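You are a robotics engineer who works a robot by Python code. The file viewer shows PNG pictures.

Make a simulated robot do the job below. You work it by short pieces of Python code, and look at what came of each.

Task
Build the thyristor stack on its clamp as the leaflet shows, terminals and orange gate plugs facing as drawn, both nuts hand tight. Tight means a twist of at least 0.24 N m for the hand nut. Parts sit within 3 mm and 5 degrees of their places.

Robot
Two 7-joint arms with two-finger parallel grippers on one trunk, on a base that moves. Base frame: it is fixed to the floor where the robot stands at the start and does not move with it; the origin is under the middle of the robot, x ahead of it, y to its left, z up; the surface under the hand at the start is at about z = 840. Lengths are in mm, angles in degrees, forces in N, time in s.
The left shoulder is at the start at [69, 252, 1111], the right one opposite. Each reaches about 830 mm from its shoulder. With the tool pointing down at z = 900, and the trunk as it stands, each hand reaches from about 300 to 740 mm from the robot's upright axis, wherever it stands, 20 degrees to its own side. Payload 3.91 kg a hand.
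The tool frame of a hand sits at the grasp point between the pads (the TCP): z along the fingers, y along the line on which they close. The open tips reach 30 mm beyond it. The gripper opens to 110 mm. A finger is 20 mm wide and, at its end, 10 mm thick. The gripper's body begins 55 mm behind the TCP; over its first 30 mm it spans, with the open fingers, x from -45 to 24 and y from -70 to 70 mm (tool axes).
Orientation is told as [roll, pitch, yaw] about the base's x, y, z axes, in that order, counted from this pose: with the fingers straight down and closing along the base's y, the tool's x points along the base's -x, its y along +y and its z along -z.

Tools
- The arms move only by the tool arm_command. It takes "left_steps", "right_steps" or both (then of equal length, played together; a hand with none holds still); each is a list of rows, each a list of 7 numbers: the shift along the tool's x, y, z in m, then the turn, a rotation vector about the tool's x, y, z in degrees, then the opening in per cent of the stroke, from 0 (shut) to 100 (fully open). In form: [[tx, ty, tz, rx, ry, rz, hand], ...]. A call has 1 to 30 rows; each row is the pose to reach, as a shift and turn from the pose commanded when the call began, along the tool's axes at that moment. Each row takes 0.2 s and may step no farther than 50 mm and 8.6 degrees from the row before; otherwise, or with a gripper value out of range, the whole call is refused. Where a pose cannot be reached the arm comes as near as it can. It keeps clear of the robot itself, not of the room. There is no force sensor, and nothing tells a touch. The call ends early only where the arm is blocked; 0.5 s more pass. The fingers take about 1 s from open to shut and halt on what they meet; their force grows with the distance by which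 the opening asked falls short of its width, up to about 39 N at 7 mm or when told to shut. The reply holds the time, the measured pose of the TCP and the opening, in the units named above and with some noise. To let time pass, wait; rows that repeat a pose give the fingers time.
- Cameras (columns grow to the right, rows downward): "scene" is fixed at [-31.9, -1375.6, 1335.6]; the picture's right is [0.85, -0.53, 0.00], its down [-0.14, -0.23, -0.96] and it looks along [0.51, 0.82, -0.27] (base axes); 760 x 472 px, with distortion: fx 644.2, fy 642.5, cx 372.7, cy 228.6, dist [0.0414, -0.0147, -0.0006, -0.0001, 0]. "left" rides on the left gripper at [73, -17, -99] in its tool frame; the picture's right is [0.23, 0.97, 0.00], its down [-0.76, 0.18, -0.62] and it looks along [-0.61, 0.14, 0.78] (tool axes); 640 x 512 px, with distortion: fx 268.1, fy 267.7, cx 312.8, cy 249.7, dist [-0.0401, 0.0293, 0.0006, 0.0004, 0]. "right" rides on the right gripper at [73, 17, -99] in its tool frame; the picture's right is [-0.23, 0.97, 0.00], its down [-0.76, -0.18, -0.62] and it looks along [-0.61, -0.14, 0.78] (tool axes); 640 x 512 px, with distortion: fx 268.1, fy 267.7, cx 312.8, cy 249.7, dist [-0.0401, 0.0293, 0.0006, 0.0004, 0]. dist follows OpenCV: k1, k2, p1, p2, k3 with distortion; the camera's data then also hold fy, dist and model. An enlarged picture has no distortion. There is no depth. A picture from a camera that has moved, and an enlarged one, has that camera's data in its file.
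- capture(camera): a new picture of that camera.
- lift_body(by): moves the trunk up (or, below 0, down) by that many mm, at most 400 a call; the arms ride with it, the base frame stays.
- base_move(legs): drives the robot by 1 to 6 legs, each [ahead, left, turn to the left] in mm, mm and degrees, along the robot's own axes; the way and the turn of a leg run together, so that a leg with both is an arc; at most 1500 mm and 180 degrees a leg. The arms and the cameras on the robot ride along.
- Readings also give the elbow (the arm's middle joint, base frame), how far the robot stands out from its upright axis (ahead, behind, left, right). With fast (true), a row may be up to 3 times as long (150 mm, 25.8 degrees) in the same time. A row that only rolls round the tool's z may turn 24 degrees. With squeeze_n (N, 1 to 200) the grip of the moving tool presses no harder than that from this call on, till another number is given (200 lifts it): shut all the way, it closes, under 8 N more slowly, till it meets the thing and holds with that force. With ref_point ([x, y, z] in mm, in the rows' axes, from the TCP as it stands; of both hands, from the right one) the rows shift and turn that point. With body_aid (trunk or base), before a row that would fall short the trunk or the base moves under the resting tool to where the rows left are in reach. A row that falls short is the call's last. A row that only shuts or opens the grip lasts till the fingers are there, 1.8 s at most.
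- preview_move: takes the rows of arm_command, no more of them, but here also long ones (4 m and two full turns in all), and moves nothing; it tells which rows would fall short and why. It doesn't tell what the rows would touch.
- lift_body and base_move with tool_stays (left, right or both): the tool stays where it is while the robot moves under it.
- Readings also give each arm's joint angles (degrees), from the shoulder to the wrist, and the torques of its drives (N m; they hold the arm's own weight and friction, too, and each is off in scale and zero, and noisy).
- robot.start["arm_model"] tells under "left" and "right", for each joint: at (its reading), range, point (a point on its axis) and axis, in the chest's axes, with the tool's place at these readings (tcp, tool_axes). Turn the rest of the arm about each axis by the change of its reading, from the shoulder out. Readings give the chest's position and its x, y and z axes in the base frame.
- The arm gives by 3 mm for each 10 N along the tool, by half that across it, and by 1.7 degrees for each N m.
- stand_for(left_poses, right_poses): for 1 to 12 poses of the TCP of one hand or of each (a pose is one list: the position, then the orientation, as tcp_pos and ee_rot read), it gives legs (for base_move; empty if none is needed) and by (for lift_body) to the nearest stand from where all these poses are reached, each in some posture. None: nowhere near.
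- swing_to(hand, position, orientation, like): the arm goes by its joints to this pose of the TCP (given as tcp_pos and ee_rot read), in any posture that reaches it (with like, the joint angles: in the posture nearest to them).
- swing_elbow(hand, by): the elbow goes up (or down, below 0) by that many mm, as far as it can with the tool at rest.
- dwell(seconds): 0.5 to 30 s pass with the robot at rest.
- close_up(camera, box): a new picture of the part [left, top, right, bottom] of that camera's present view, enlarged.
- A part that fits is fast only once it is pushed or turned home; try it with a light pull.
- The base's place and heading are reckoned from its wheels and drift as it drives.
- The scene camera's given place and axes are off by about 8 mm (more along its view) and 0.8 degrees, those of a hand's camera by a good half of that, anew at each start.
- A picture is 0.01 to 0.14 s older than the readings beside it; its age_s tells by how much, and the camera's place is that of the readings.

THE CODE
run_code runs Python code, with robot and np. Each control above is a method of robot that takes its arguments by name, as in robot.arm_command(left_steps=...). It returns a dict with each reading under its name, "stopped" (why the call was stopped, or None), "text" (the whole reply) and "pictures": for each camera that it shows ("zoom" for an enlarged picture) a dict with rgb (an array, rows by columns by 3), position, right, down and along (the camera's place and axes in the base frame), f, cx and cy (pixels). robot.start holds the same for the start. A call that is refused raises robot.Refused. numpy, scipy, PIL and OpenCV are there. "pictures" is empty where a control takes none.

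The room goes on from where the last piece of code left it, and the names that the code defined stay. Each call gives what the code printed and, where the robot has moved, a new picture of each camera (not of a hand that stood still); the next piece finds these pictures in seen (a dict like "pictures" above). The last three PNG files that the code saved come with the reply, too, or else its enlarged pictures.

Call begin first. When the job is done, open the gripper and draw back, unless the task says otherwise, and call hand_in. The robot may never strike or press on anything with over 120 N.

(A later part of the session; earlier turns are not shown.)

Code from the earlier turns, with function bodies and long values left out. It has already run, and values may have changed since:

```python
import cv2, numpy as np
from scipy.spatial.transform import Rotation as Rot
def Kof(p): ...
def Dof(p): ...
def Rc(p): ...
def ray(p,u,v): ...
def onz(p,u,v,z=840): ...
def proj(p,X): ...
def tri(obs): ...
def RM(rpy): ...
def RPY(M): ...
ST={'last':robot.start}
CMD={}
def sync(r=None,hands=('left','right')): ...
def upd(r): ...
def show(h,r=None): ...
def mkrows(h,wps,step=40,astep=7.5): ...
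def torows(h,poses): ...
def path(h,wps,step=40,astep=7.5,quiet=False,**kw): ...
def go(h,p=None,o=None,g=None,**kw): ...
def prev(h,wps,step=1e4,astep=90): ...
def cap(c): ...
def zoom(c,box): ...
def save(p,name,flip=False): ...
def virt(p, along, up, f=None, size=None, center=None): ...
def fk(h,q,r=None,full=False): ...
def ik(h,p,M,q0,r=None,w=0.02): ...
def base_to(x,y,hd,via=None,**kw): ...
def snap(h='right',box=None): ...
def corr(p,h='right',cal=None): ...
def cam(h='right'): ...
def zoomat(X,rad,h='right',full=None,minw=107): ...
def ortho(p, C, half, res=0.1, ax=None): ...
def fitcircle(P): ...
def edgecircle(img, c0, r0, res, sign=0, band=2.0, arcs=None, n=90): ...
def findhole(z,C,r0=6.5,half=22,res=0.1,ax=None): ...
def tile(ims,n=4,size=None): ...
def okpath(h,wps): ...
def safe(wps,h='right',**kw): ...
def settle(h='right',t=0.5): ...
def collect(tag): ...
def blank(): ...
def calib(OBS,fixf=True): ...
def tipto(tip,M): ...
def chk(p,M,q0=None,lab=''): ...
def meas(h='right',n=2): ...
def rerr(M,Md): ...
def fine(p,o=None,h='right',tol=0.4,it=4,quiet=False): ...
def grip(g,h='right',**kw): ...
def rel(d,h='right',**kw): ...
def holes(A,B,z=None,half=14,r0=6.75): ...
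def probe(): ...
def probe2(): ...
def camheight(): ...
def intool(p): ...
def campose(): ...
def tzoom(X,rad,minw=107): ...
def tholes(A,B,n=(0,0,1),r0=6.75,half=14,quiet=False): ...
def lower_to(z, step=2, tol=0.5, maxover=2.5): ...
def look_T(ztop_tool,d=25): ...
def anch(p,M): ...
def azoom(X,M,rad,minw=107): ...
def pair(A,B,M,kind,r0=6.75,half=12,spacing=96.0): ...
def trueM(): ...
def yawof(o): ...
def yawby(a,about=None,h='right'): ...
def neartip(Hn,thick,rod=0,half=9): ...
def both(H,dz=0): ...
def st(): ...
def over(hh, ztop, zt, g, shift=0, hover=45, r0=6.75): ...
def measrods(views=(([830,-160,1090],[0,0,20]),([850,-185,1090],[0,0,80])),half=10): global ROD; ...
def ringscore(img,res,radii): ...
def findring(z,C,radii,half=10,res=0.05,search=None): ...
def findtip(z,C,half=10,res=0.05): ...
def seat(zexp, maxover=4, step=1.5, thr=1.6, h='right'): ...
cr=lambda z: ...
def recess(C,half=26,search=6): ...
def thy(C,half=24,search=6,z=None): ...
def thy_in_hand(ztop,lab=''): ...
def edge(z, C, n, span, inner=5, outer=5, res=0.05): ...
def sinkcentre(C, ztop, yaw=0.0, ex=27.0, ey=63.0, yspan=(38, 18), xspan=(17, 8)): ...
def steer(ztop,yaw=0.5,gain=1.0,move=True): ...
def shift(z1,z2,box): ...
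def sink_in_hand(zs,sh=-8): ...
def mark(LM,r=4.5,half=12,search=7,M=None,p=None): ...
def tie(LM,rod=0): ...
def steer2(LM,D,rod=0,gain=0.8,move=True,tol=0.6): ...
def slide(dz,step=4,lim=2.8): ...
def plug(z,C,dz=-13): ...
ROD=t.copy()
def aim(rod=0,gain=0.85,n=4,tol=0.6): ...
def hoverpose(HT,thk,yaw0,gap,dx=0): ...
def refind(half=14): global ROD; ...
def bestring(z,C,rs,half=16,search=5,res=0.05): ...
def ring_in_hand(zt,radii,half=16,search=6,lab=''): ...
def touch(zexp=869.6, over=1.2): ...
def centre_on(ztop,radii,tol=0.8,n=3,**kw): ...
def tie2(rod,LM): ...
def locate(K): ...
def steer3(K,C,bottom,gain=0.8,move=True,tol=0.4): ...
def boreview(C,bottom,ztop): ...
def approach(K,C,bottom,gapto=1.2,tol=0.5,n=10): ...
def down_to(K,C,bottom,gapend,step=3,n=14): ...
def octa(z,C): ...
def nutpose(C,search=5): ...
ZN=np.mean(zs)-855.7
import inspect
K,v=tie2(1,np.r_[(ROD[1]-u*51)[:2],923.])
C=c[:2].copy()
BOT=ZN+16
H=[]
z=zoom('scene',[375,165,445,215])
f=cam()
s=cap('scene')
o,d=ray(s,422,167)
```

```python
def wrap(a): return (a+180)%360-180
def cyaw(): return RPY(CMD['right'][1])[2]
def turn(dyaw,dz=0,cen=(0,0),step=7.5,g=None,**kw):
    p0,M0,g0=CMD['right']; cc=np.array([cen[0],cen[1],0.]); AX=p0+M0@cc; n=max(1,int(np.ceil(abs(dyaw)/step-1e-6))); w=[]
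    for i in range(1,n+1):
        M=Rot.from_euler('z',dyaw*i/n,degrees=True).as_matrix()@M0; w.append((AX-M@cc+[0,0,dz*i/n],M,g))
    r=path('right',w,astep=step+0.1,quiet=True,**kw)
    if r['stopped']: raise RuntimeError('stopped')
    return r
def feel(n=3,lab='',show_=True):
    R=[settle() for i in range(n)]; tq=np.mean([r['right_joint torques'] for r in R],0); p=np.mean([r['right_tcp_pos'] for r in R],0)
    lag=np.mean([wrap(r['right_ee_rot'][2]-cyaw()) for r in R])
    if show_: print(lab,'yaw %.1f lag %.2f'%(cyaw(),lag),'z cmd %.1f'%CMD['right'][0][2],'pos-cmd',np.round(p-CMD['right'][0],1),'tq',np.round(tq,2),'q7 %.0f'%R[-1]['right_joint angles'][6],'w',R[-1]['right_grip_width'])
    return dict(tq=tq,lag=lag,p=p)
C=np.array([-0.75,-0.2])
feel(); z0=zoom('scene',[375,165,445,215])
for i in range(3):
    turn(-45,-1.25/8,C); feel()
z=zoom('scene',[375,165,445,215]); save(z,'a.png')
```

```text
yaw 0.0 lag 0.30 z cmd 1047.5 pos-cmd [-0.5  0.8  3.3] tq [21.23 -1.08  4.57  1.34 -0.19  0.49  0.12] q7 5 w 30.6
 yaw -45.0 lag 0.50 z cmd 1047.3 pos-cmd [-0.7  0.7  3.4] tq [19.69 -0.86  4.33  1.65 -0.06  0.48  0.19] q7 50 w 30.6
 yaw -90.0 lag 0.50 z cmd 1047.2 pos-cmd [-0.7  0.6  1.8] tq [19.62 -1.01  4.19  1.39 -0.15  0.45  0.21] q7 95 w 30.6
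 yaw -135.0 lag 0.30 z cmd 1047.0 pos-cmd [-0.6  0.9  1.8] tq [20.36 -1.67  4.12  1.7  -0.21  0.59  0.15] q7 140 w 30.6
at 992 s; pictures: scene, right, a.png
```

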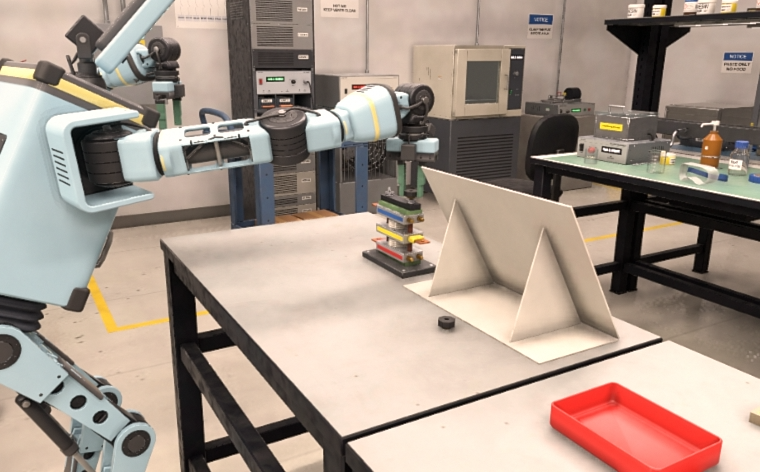

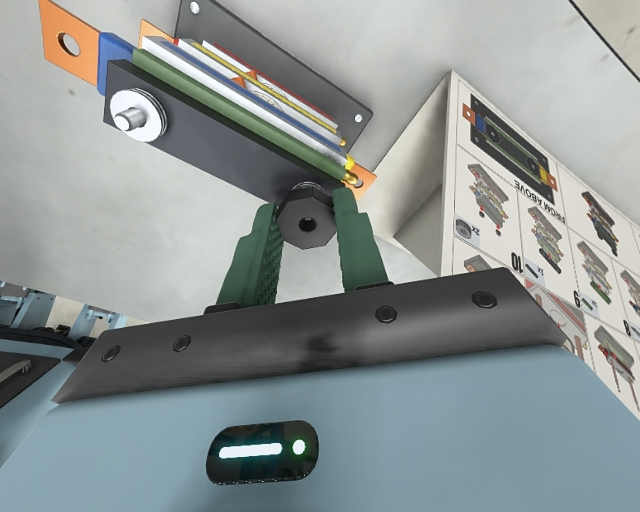

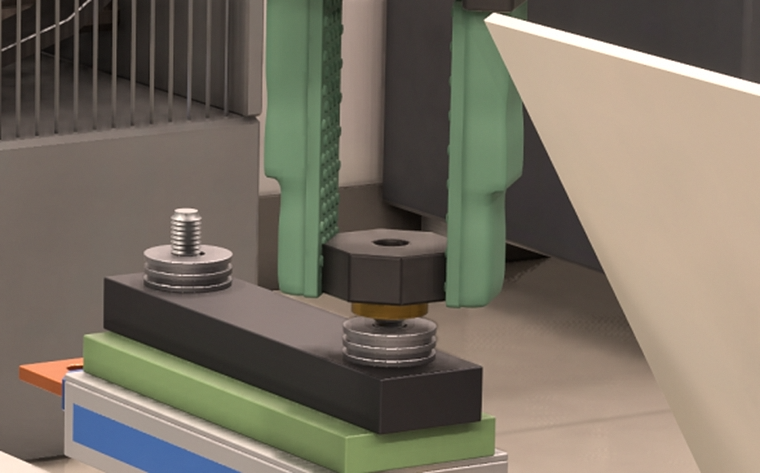

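```python
SB=[375,165,445,215]
def collar(z,cols=(368,386),rows=(305,345)):
    a=z['rgb'].astype(np.float32)[rows[0]:rows[1],cols[0]:cols[1]].mean(1); s=(a[:,0]-a[:,2])/(a[:,0]+a[:,2]+10)
    k=np.argmax(s); hi=s[k]; lo=np.median(s[-8:]); th=(hi+lo)/2
    j=k
    while s[j+1]>th: j+=1
    return rows[0]+j+(s[j]-th)/(s[j]-s[j+1])
print('collar edge px: before',collar(z0),'after',collar(z))
for dz in (2,1.5,1.5):
    rel([0,0,dz],quiet=True); feel(2); z=zoom('scene',SB); print(collar(z))
save(z,'a.png')
```

```text
collar edge px: before 316.07636243104935 after 317.9128302335739
 yaw -135.0 lag 0.30 z cmd 1049.0 pos-cmd [-0.6  0.8 -0.2] tq [22.86 -0.52  4.32  1.3  -0.65  0.6   0.07] q7 140 w 30.6
317.8884637951851
 yaw -135.0 lag 0.20 z cmd 1050.5 pos-cmd [-0.5  0.9 -1.6] tq [24.9  -0.1   5.74  1.78 -0.61  1.4   0.11] q7 140 w 30.6
317.9586469531059
 yaw -135.0 lag 0.20 z cmd 1052.0 pos-cmd [-0.5  0.9 -3.1] tq [26.8  -0.68  5.57  2.64 -0.55  1.4   0.19] q7 140 w 30.6
317.95548766851425
at 996 s; pictures: scene, a.png
```

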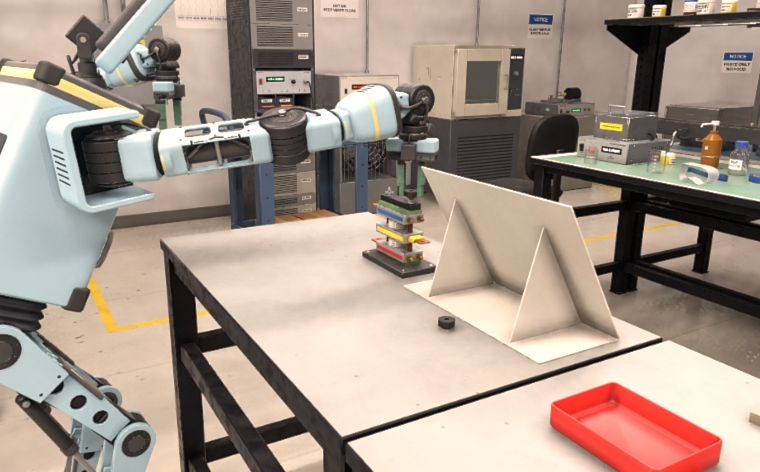

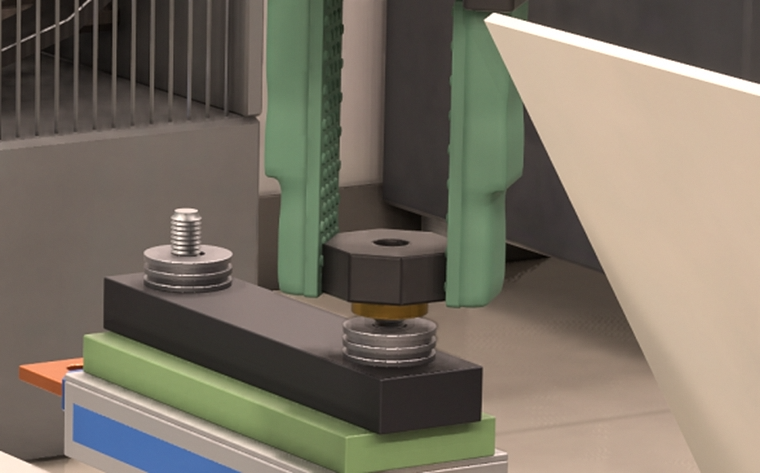

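```python
rel([0,0,-3.2],quiet=True); feel(1)
grip(45); feel(1)
turn(90,0,C); turn(90,0,C); feel(1)
save(zoom('scene',[360,110,480,215]),'a.png')
```

```text
yaw -135.0 lag 0.20 z cmd 1048.8 pos-cmd [-0.5  0.9 -0. ] tq [22.61 -1.56  4.57  1.5  -0.24  0.74  0.15] q7 140 w 30.6
grip 49.3 [871.8, -188.2, 1047.3]
 yaw -135.0 lag 0.20 z cmd 1048.8 pos-cmd [ 0.3  1.2 -1.5] tq [23.35 -0.95  4.98  2.62  0.01  0.05  0.1 ] q7 140 w 49.3
 yaw 45.0 lag 0.10 z cmd 1048.8 pos-cmd [1.1 0.1 0.2] tq [23.44 -0.93  5.04  2.04 -0.02 -0.04  0.23] q7 -40 w 49.3
at 1005 s; pictures: scene, right, a.png
```

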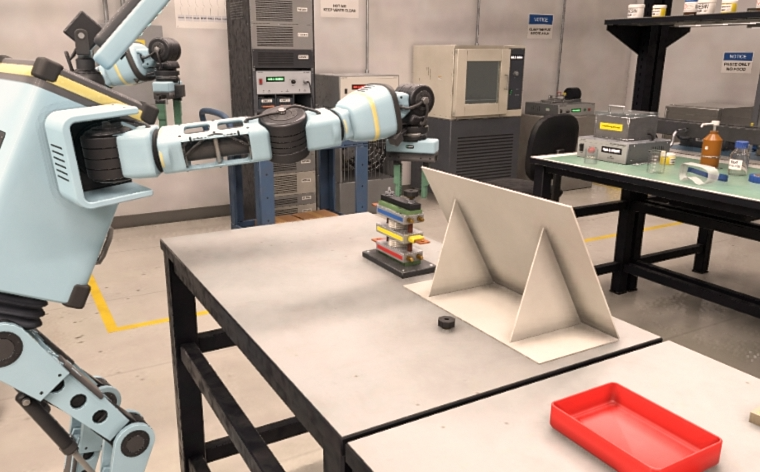

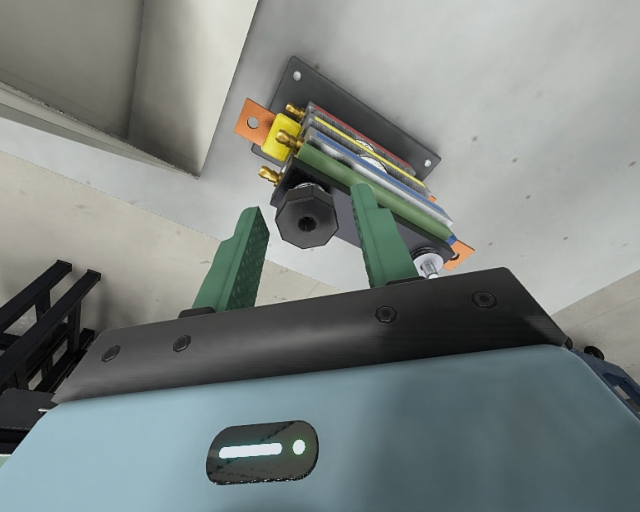

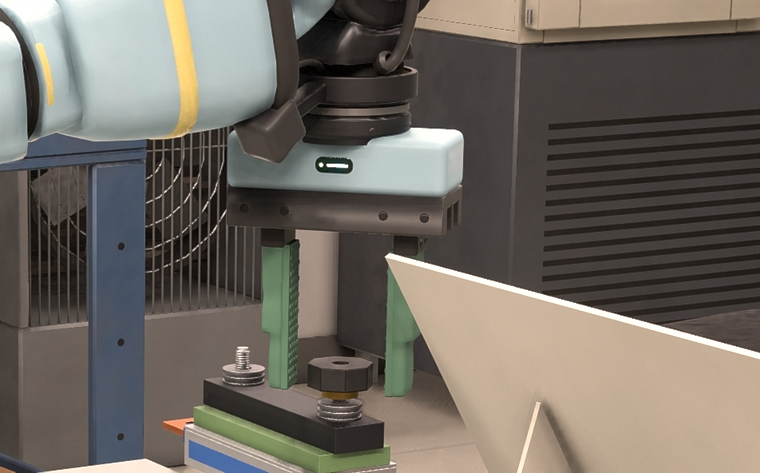

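```python
def stroke(tot=270,cen=None,seg=90,lim=0.33,maxlag=1.2):
    cen=C if cen is None else cen
    grip(0); f0=feel(1,'  shut')
    done=0
    while done<tot-1e-6:
        s=min(seg,tot-done); turn(-s,-1.25*s/360,cen); done+=s; f=feel(1,'  ')
        if f['tq'][6]>lim or f['lag']>maxlag:
            f=feel(3,'  recheck')
            if f['tq'][6]>lim or f['lag']>maxlag: print('resistance after',done); return done,True
    return done,False
def back(a,cen=None):
    cen=C if cen is None else cen
    grip(45)
    while a>1e-6:
        s=min(135,a); turn(s,0,cen,step=8.4); a-=s
turn(90,0,C)
d,res=stroke(); print('collar',collar(zoom('scene',SB)))
if not res:
    back(270); d,res=stroke(); z=zoom('scene',SB); print('collar',collar(z)); save(z,'a.png')
```

```text
grip 30.8 [872.0, -191.0, 1049.1]
  shut yaw 135.0 lag 0.30 z cmd 1048.8 pos-cmd [ 0.8 -0.6  0.3] tq [23.36 -1.7   5.36  1.07 -0.01  0.05  0.1 ] q7 -130 w 30.8
   yaw 45.0 lag -0.40 z cmd 1048.5 pos-cmd [-0.6 -0.  -0.8] tq [24.06 -2.2   5.72  1.64 -0.13  1.04  0.16] q7 -39 w 30.8
   yaw -45.0 lag -0.10 z cmd 1048.2 pos-cmd [-2.   2.6 -0.8] tq [22.47 -0.39  5.14  0.73 -0.62  0.67  0.17] q7 52 w 30.8
   yaw -135.0 lag 0.10 z cmd 1047.9 pos-cmd [0.4 1.2 0.1] tq [24.28 -1.05  4.72  2.11 -0.61  0.91  0.16] q7 140 w 30.8
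collar 322.0060101263225
grip 49.7 [872.4, -189.4, 1046.6]
grip 30.3 [872.3, -190.3, 1046.3]
  shut yaw 135.0 lag 0.00 z cmd 1047.9 pos-cmd [ 1.1  0.1 -1.6] tq [23.31 -2.53  5.35  1.82  0.35  0.52  0.15] q7 -131 w 30.3
   yaw 45.0 lag 0.10 z cmd 1047.6 pos-cmd [-2.   1.   0.3] tq [23.89 -2.21  6.02  2.56 -0.1   2.77  0.26] q7 -40 w 30.3
   yaw -45.0 lag 0.50 z cmd 1047.3 pos-cmd [-1.6  1.5  0.9] tq [24.66 -0.19  5.48  2.81 -0.7   2.03  0.14] q7 50 w 30.3
   yaw -135.0 lag 0.20 z cmd 1046.9 pos-cmd [0.5 2.3 0.3] tq [22.9   0.12  4.21  3.3  -0.56  0.56  0.15] q7 138 w 30.3
collar 325.8425849676132
at 1039 s; pictures: scene, right, a.png
```

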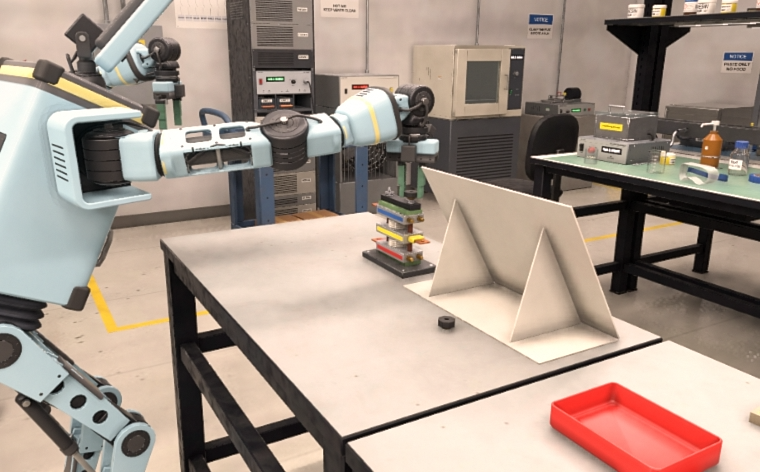

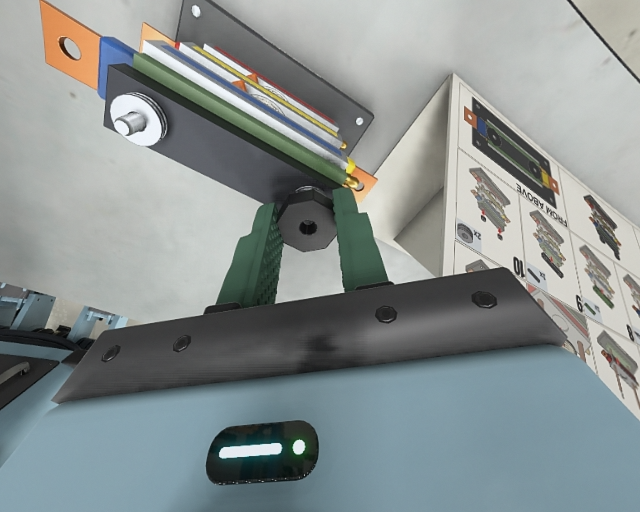

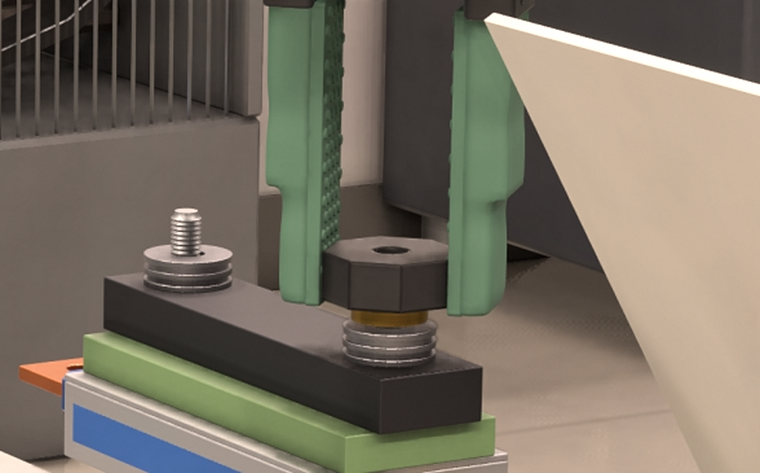

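```python
rel([-0.45,1.0,0],quiet=True)
for k in range(2):
    back(270); d,res=stroke(); z=zoom('scene',SB); print('collar',collar(z)); save(z,'a.png')
    if res: break
```

```text
grip 49.5 [871.2, -187.2, 1046.5]
grip 30.3 [869.0, -188.9, 1046.0]
  shut yaw 135.0 lag 0.30 z cmd 1046.9 pos-cmd [-1.8  0.5 -0.9] tq [24.5  -2.25  5.82  1.52 -0.15  1.27  0.18] q7 -130 w 30.3
   yaw 45.0 lag -0.10 z cmd 1046.6 pos-cmd [-1.1  0.1 -0.9] tq [22.91 -1.98  5.52  2.01  0.07  0.1  -0.04] q7 -39 w 30.3
   yaw -45.0 lag 0.20 z cmd 1046.3 pos-cmd [-0.4 -0.7  0.2] tq [23.4  -2.16  5.96  2.91  0.33  0.51  0.13] q7 51 w 30.3
   yaw -135.0 lag 0.10 z cmd 1046.0 pos-cmd [-1.1 -0.3  0.2] tq [24.41 -2.19  6.02  3.8   0.11  1.7   0.15] q7 140 w 30.3
collar 330.33828166127205
grip 49.5 [872.6, -188.6, 1045.6]
grip 30.4 [869.7, -190.0, 1046.2]
  shut yaw 135.0 lag 0.10 z cmd 1046.0 pos-cmd [-1.1 -0.6  0.2] tq [23.29 -1.05  5.48  1.42 -0.03  0.06  0.14] q7 -130 w 30.4
   yaw 45.0 lag 0.10 z cmd 1045.7 pos-cmd [ 1.  -0.9 -1.1] tq [24.76 -2.37  6.67  2.11  0.17  0.75  0.2 ] q7 -39 w 30.4
   yaw -45.0 lag -0.00 z cmd 1045.4 pos-cmd [-0.2 -0.3 -0.6] tq [24.52 -2.4   6.16  2.97  0.28  0.72  0.23] q7 51 w 30.4
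   yaw -135.0 lag -0.10 z cmd 1045.1 pos-cmd [ 0.   0.8 -0.6] tq [26.55 -0.61  5.77  3.12 -0.28  1.43  0.2 ] q7 140 w 30.4
collar 333.47655126452446
at 1080 s; pictures: scene, a.png
```

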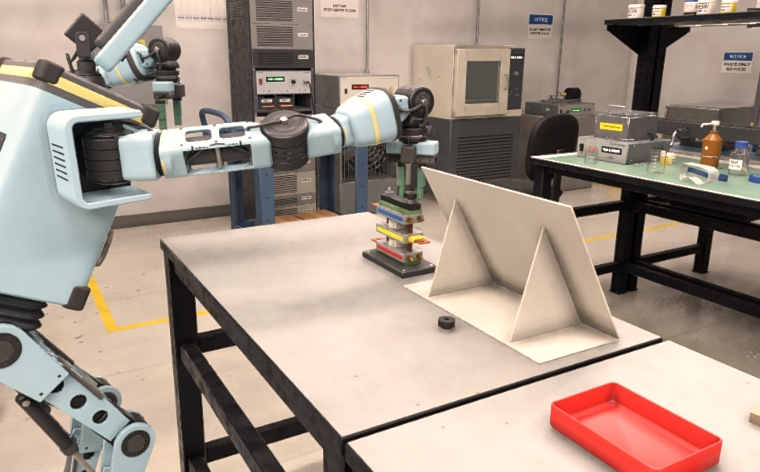

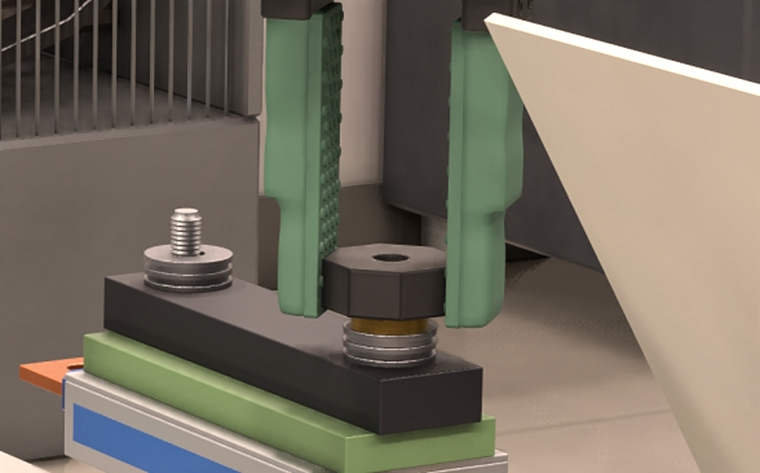

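```python
grip(50); turn(135,0,C,step=8.4)
safe([([868,-188,1100],[0,0,0],None)],step=12)
st()
ZA=1026.6
f=cam(); d=findring(zoomat(np.r_[ROD[1][:2],ZA],24,full=f),np.r_[ROD[1][:2],ZA],[4.3],20,0.06,search=5); print(d['P'],d['score']); save(d['vis'],'a.png')
REF1=zoom('scene',[355,175,445,280]); save(REF1,'b.png')
```

```text
grip 55.6 [872.5, -188.1, 1044.8]
right pos [870.2, -188.1, 1099.7] rot [0.0, 0.0, 0.0] w 55.6 q [128.6, 27.1, -67.0, 12.5, 64.2, -106.4, -3.6] stop None t 1086.4
   err [ 2.2 -0.1 -0.3] [-0.  0. -0.]
cmd [ 868. -188. 1100.] cam-cmd [ 1.73  0.85 -1.14] rot [-0.   -0.05  0.03] w 55.6 tq [23.12, -1.68, 2.38, 3.32, 0.0, -0.05, 0.16] elbow [571.4, -142.4, 1215.0]
[ 871.07 -188.45 1026.6 ] 0.7028293013572693
at 1087 s; pictures: scene, right, a.png, b.png
```

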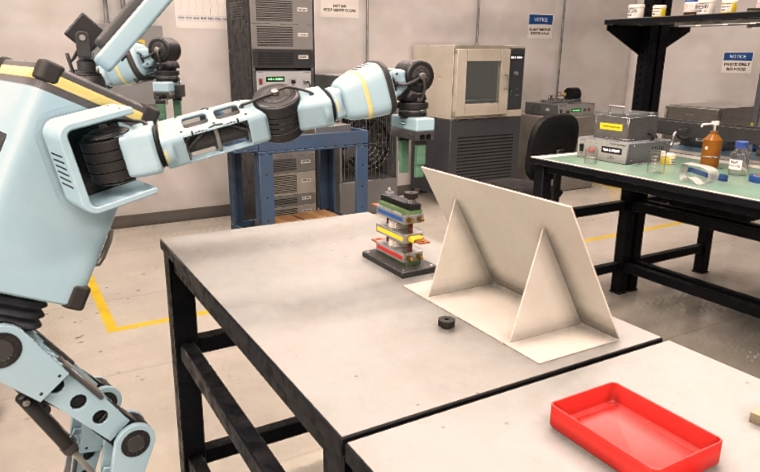

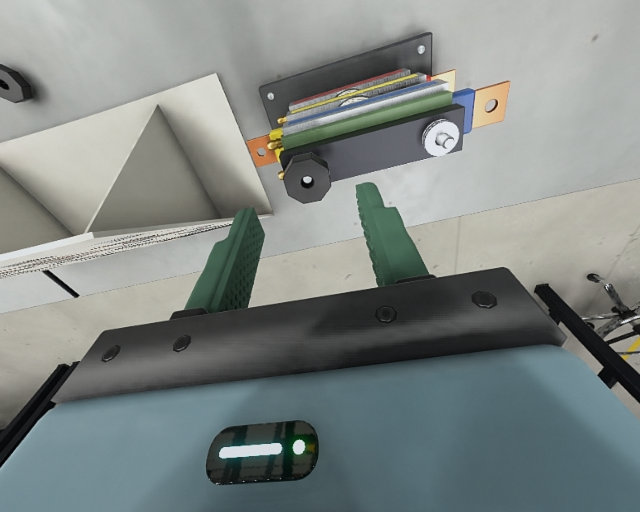

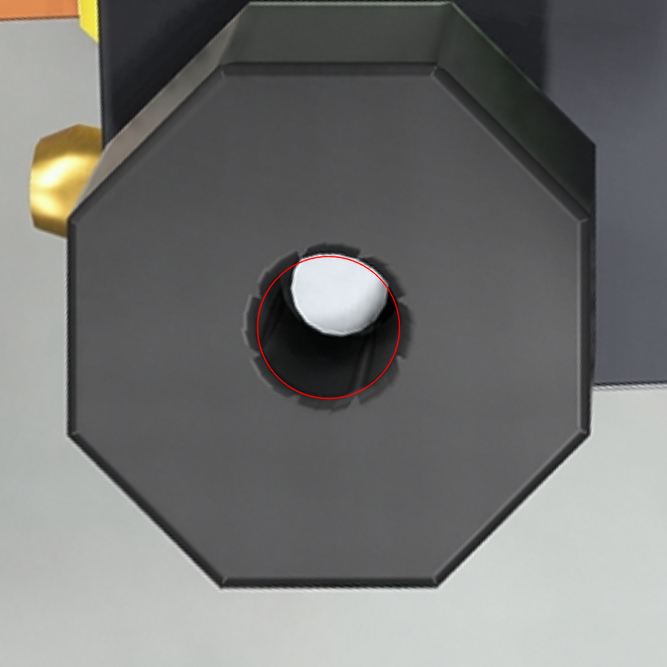

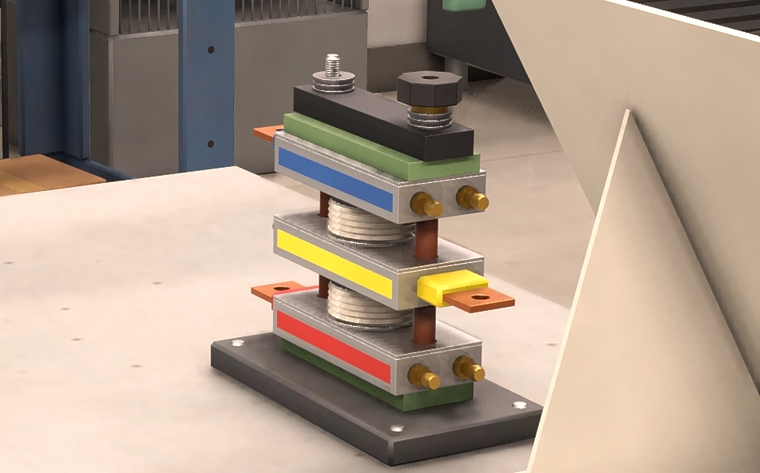

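```python
print('nut B seen at',onz(f,10,85,855.7))
safe([([688,-96,1100],[0,0,0],55)],step=30)
base_to(20,-300,12.6,via=[(20,148,12.6)])
show('right')
```

```text
nut B seen at [ 762.4  -498.68  855.7 ]
right pos [685.6, -96.8, 1097.6] rot [-0.1, -0.1, 0.0] w 60.5 q [121.8, 59.9, -71.1, 100.1, 97.0, -112.5, 54.7] stop None t 1089.3
   err [-2.4 -0.8 -2.4] [-0.1 -0.1 -0. ]
base [23.8, -289.4, 12.2] None chest [66.0, -282.4, 1149.0]
right pos [569.6, -542.5, 1098.6] rot [0.0, -0.1, -0.7] w 60.5 q [121.8, 59.9, -71.1, 99.9, 97.0, -112.6, 54.5] stop None t 1094.6
at 1095 s; pictures: scene, right, left
```

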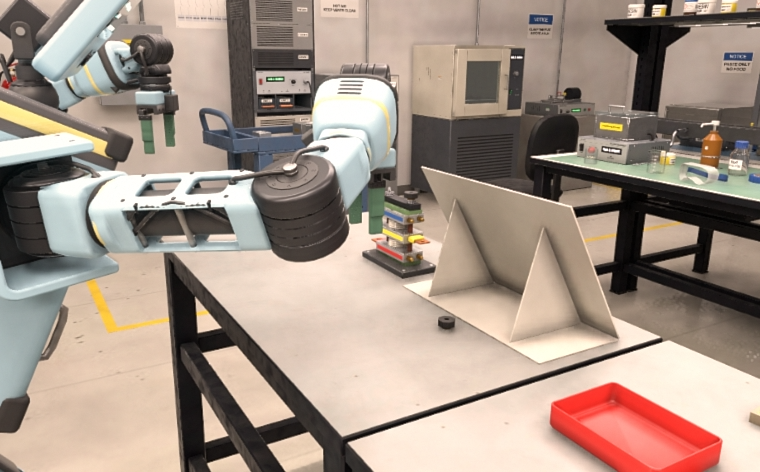

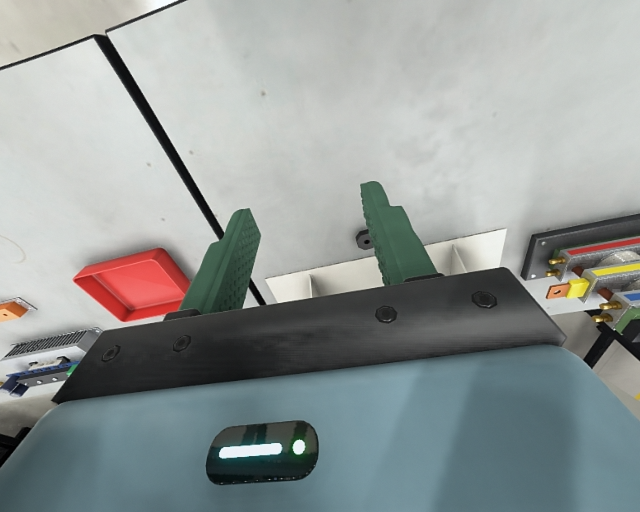

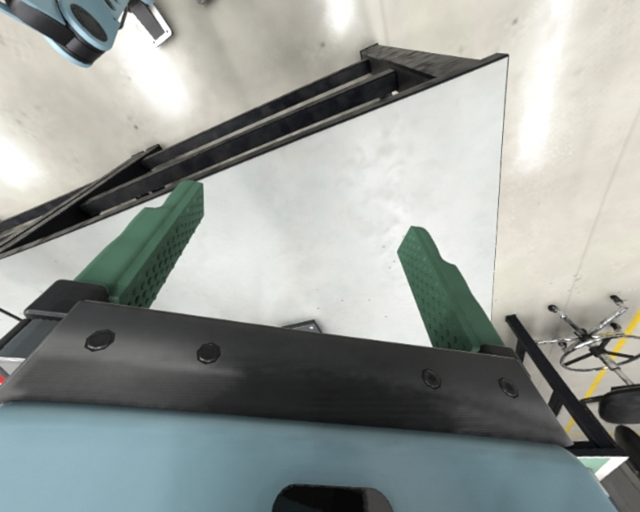

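```python
f=cam(); print('nut',onz(f,367,240,855.7),'foot corners',onz(f,506,229,841),onz(f,265,278,841))
base_to(90,-289.4,12.2)
safe([([640,-500,960],[0,0,0],55)],step=30)
f=cam(); save(f,'a.png'); show('right')
```

```text
nut [ 758.73 -499.43  855.7 ] foot corners [ 800.57 -277.53  841.  ] [ 812.86 -691.85  841.  ]
base [88.5, -290.0, 11.9] None chest [131.9, -282.9, 1148.8]
right pos [638.7, -498.8, 961.2] rot [0.0, 0.0, -0.2] w 60.5 q [111.9, 58.1, -81.1, 105.0, 88.7, -95.4, 58.8] stop None t 1097.5
   err [-1.3  1.2  1.2] [ 0.   0.  -0.2]
right pos [638.7, -498.8, 961.2] rot [0.0, 0.0, -0.2] w 60.5 q [111.9, 58.1, -81.1, 105.0, 88.7, -95.4, 58.8] stop None t 1097.5
at 1097 s; pictures: scene, right, left, a.png
```

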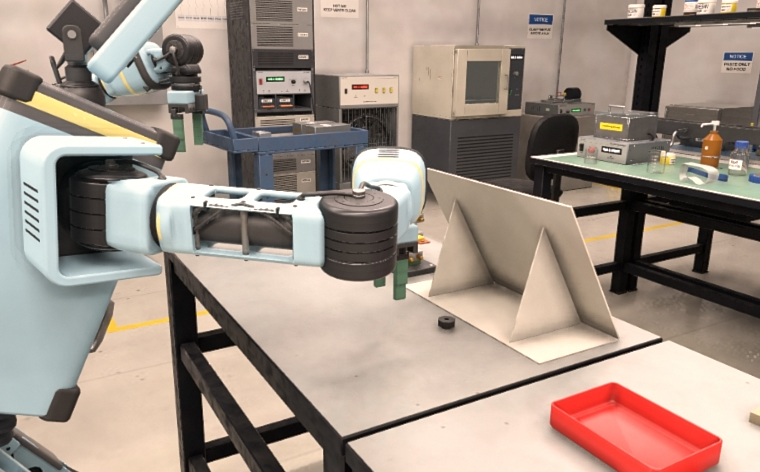

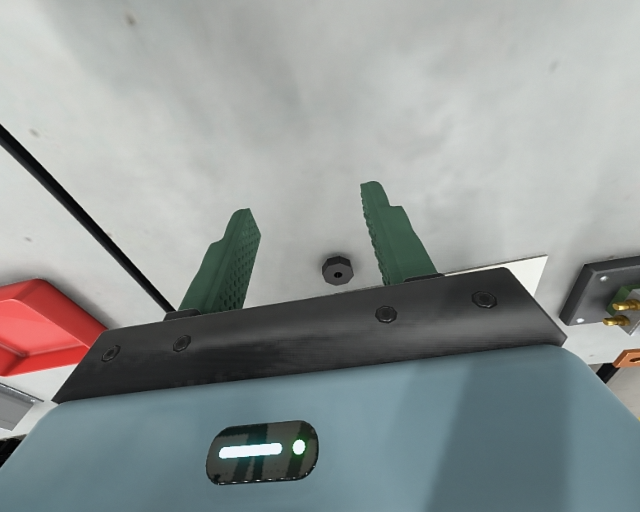

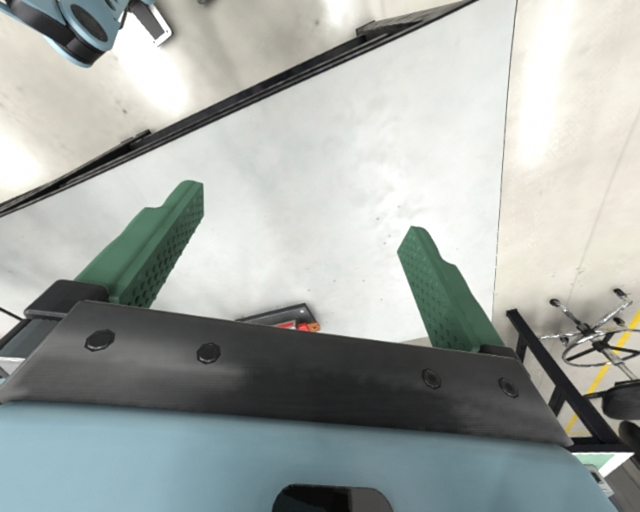

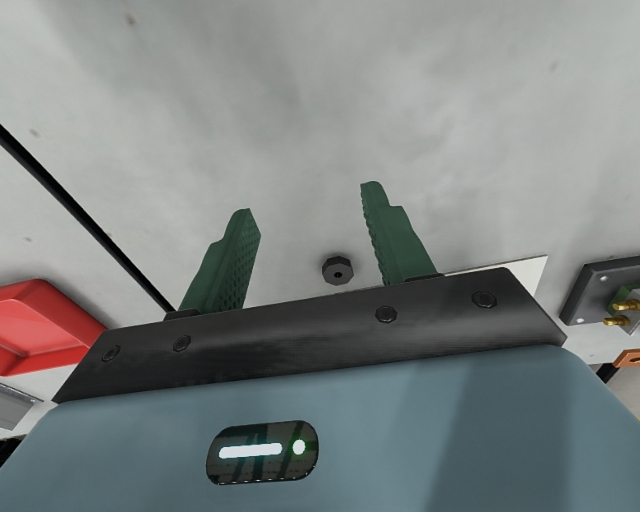

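```python
s=cap('scene')
for X,uv,top in (([800.6,-277.5,841],(404,285),(422,167)),([812.9,-691.9,841],(536,363),(573,206))):
    off=proj(s,X)[0]-np.array(uv); o,d=ray(s,*(np.array(top)+off)); print('off',off,'top corner',o+d*(X[1]-o[1])/d[1])
P=onz(f,338,274,855.7); print(P)
NB,aB=nutpose(P)
save(zoom('scene',[400,280,500,350]),'a.png')
```

```text
off [22.21 -8.72] top corner [ 841.97 -277.5  1106.43]
off [ 39.33 -19.29] top corner [ 869.09 -691.9  1113.27]
[ 762.36 -497.82  855.7 ]
nut [ 763.56 -498.12  855.7 ] 0.89 flats 5.3 (0.77)
at 1098 s; pictures: scene, a.png
```

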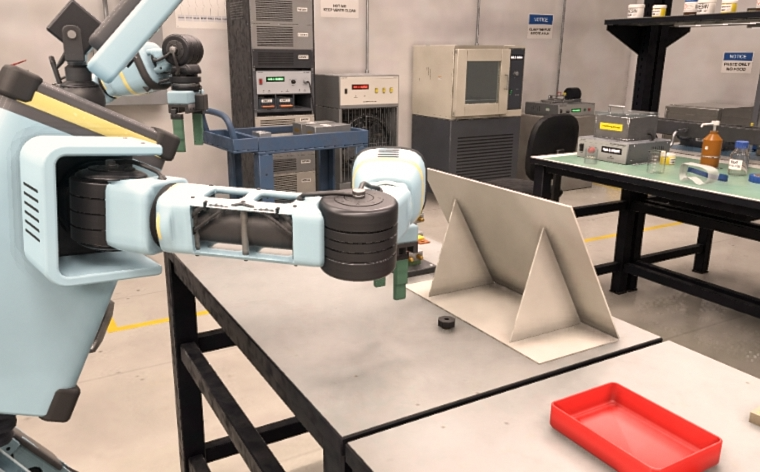

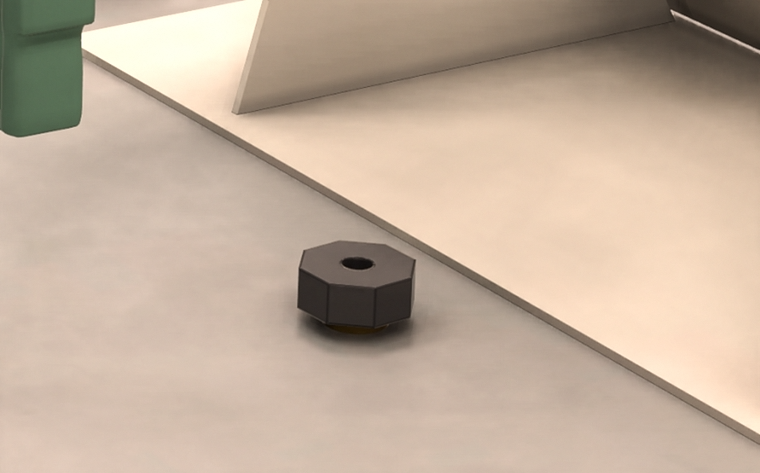

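```python
from scipy.optimize import least_squares
Xs=np.array([[803.5,-277,842],[815.5,-691,842],[763.6,-498.1,855.7]]); uvs=np.array([[404,285],[536,362.5],[446.7,318.9]])
def sp(x):
    q=dict(s); Rz=Rot.from_euler('z',x[2],degrees=True).as_matrix(); Rn=Rz@Rc(s)@Rot.from_rotvec(np.radians(x[3:6])).as_matrix()
    q['position']=Rz@np.array(s['position'])+[x[0],x[1],x[6]]; q['right'],q['down'],q['along']=Rn.T; return q
sol=least_squares(lambda x:np.r_[(proj(sp(x),Xs)-uvs).ravel()/1.0,x[0]/30,x[1]/30,x[2]/2,x[3:6]/0.5,x[6]/6],np.zeros(7)); print(sol.x,sol.fun[:6])
q=sp(sol.x); e=(Xs[0]-Xs[1]); e/=np.linalg.norm(e)
for X,top in ((Xs[0],(422,167)),(Xs[1],(573,206))):
    o,d=ray(q,*top); print('top corner',o+d*((X-o)@e)/(d@e))
o,d=ray(q,617,338); print('board foot',o+d*((Xs[1]-o)@e)/(d@e))
print('gusset feet',onz(q,429,296,842),onz(q,511,338,842))
```

```text
[ 43.15 -51.76   4.29   0.2    0.11  -0.41   4.08] [ 0.01  0.41  1.   -0.28 -1.01 -0.23]
top corner [ 842.42 -275.87 1103.64]
top corner [ 865.96 -689.54 1103.86]
board foot [1006.31 -685.47  843.78]
gusset feet [ 818.25 -355.84  842.  ] [ 838.19 -597.44  842.  ]
at 1098 s; pictures: none, as the robot has not moved
```

```python
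safe([([690,-498,897],[0,0,5.3],55)],step=25,quiet=True)
safe([([762.5,-498,897],[0,0,5.3],55)],step=15)
NB,aB=nutpose(NB); st()
save(zoom('scene',[380,150,560,350]),'a.png')
```

```text
right pos [762.5, -496.1, 898.1] rot [-0.2, -0.1, 5.3] w 60.5 q [107.7, 41.6, -83.0, 68.5, 83.3, -88.8, 33.2] stop None t 1100.5
   err [0.  1.9 1.1] [-0.19 -0.12 -0.  ]
nut [ 764.61 -498.57  855.7 ] 0.83 flats 5.7 (0.74)
cmd [ 762.5 -498.   897. ] cam-cmd [-0.2   0.65  1.51] rot [-0.27 -0.06  0.06] w 60.5 tq [21.6, 0.56, 10.24, 0.75, 0.0, 0.01, 0.17] elbow [503.7, -664.4, 1100.8]
at 1102 s; pictures: scene, right, a.png
```

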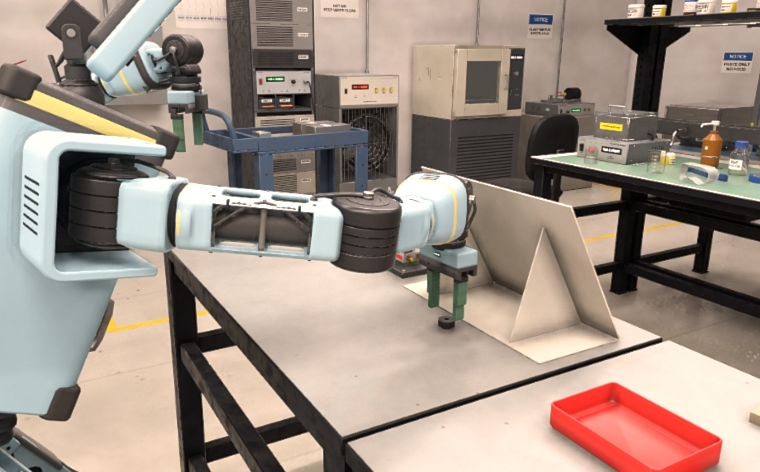

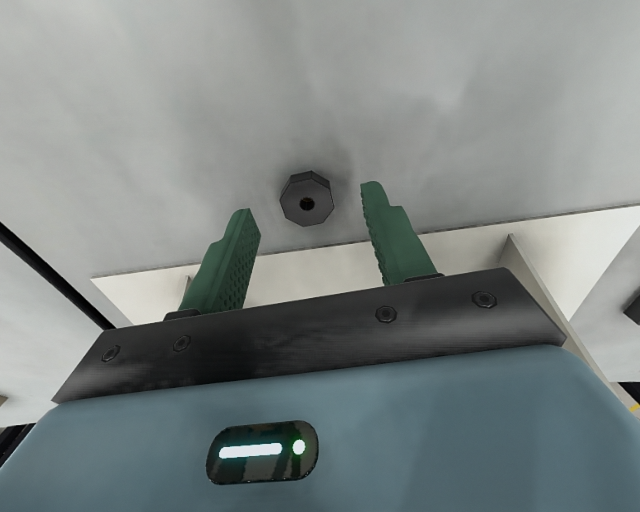

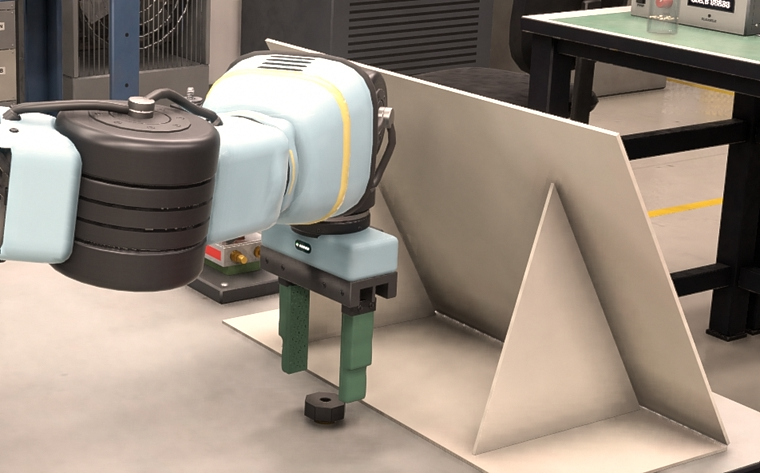

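```python
centre_on(855.7,[4.3]); zt=lower_to(872.3); centre_on(855.7,[4.3],tol=0.6)
grip(0); p=st(); zs=[campose()[0][2]]+[settle()['right_tcp_pos'][2] for i in range(2)]; print(zs)
ZNB=np.mean([zs[0],zs[0],zs[1]])-855.7; cB,vis=ring_in_hand(ZNB,[4.3],half=18); save(vis,'a.png'); print(ZNB)
```

```text
centre in tool [-2.15 -1.15 42.82] score 0.82 w 60.5
 centre in tool [-1.28 -0.32 43.64] score 0.81 w 60.5
 centre in tool [-0.37  0.17 42.51] score 0.82 w 60.5
lowered: true 870.9 cmd 869.8 [22.35, 1.5, 9.85, 0.46, 0.03, -0.04, 0.09]
 centre in tool [-0.15 -0.52 15.56] score 0.80 w 60.5
grip 30.4 [764.7, -498.6, 870.4]
cmd [ 765.52 -498.98  869.8 ] cam-cmd [-1.09 -0.58  1.47] rot [-0.28 -0.02 -0.01] w 30.4 tq [22.11, 0.86, 9.97, 0.81, 0.02, -0.03, 0.18] elbow [506.1, -660.8, 1089.8]
[np.float64(871.272574127546), 870.4, 870.4]
 centre in tool [ 0.07 -0.24 15.28] score 0.77 w 30.4
15.281716085030666
at 1112 s; pictures: scene, right, a.png
```

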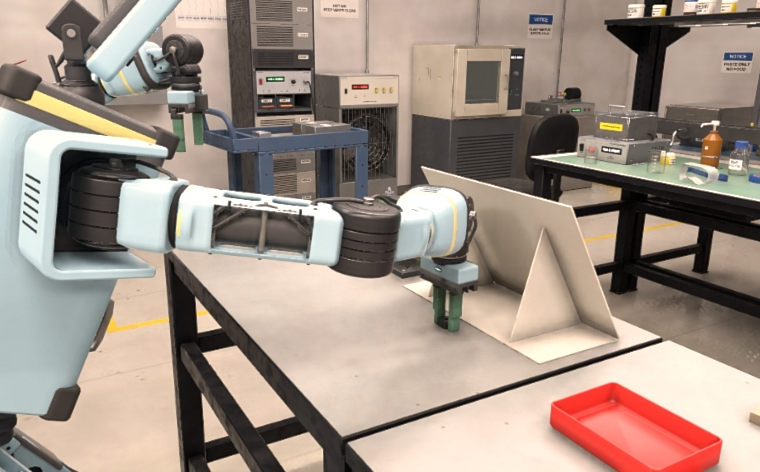

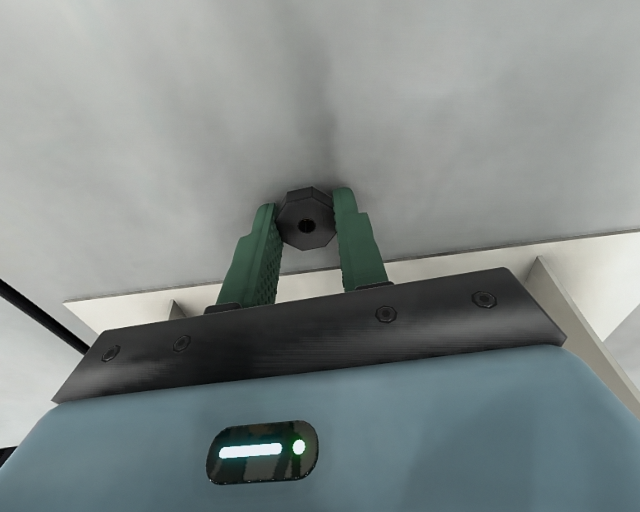

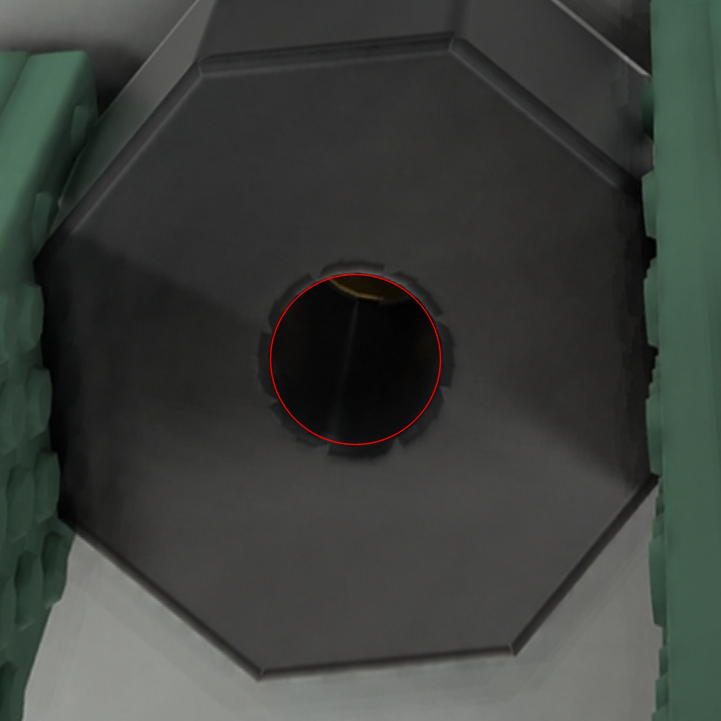

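```python
rel([0,0,14],step=5,quiet=True); cB,vis=ring_in_hand(ZNB,[4.3],half=18)
safe([([700,-498,890],None,None)],step=12,quiet=True)
safe([([640,-530,960],[0,0,0],None),([636,-535,1100],[0,0,0],None)],step=14)
cB,vis=ring_in_hand(ZNB,[4.3],half=18); save(vis,'a.png')
```

```text
centre in tool [ 0.07 -0.24 15.28] score 0.72 w 30.4
right pos [632.5, -533.6, 1101.6] rot [0.1, 0.2, -0.2] w 30.4 q [123.3, 59.0, -72.9, 100.0, 98.3, -111.9, 55.3] stop None t 1119.6
   err [-3.5  1.4  1.6] [ 0.1  0.2 -0.2]
 centre in tool [ 0.15 -0.2  15.28] score 0.72 w 30.4
at 1120 s; pictures: scene, right, a.png
```

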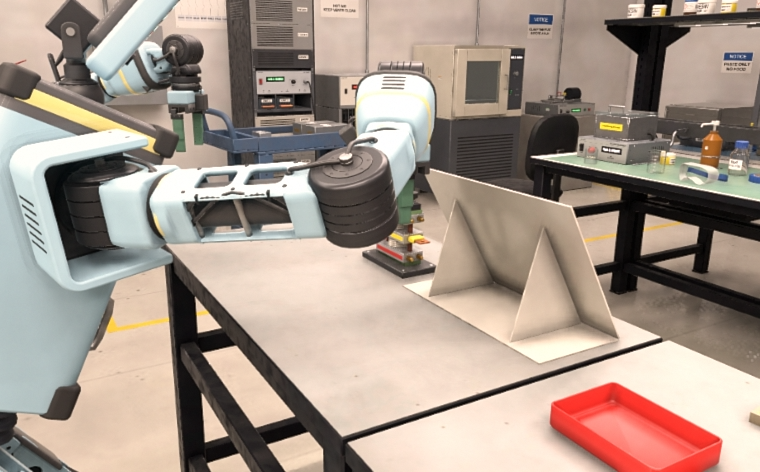

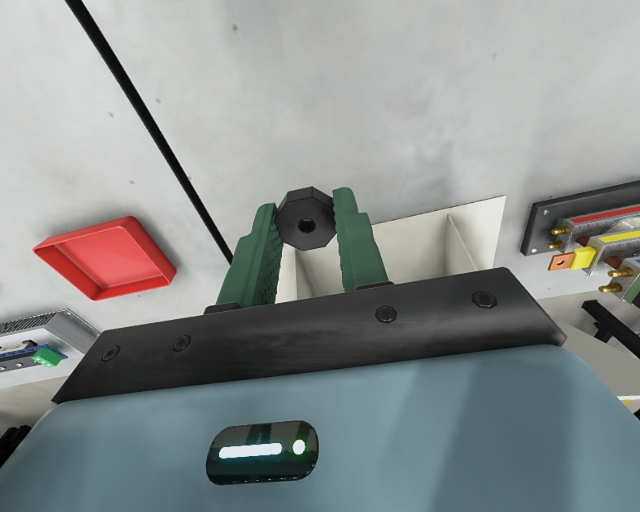

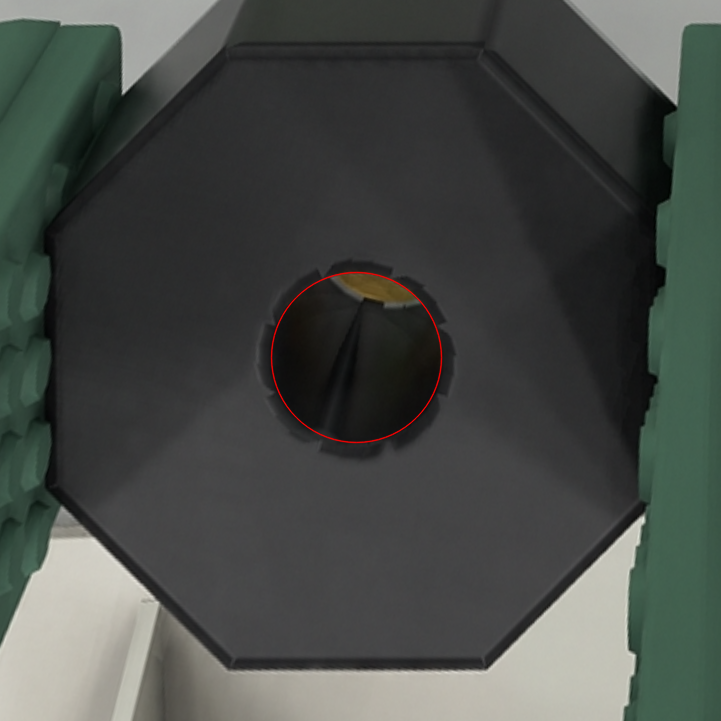

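```python
base_to(142,150,12.5,via=[(20,-290,12.5),(20,150,12.5)])
show('right')
safe([([860,-100,1100],[0,0,0],None)],step=14)
f=cam(); save(f,'a.png')
ds=findtip(zoomat(ROD[0],22,full=f),ROD[0],half=20); print(ds['P'],ds['score']); save(ds['vis'],'b.png')
```

```text
base [130.1, 142.1, 11.6] None chest [178.9, 152.1, 1150.1]
right pos [678.5, -104.0, 1101.0] rot [-0.1, -0.2, -0.7] w 30.4 q [123.3, 59.0, -72.9, 100.3, 97.8, -111.8, 55.4] stop None t 1126.2
right pos [859.5, -98.4, 1101.1] rot [-0.1, -0.1, 0.0] w 30.4 q [127.1, 26.8, -77.2, 32.0, 79.9, -107.4, 16.3] stop None t 1129.3
   err [-0.5  1.6  1.1] [-0.1 -0.1 -0. ]
[ 872.35  -86.05 1020.2 ] 0.899175763130188
at 1129 s; pictures: scene, right, left, a.png, b.png
```

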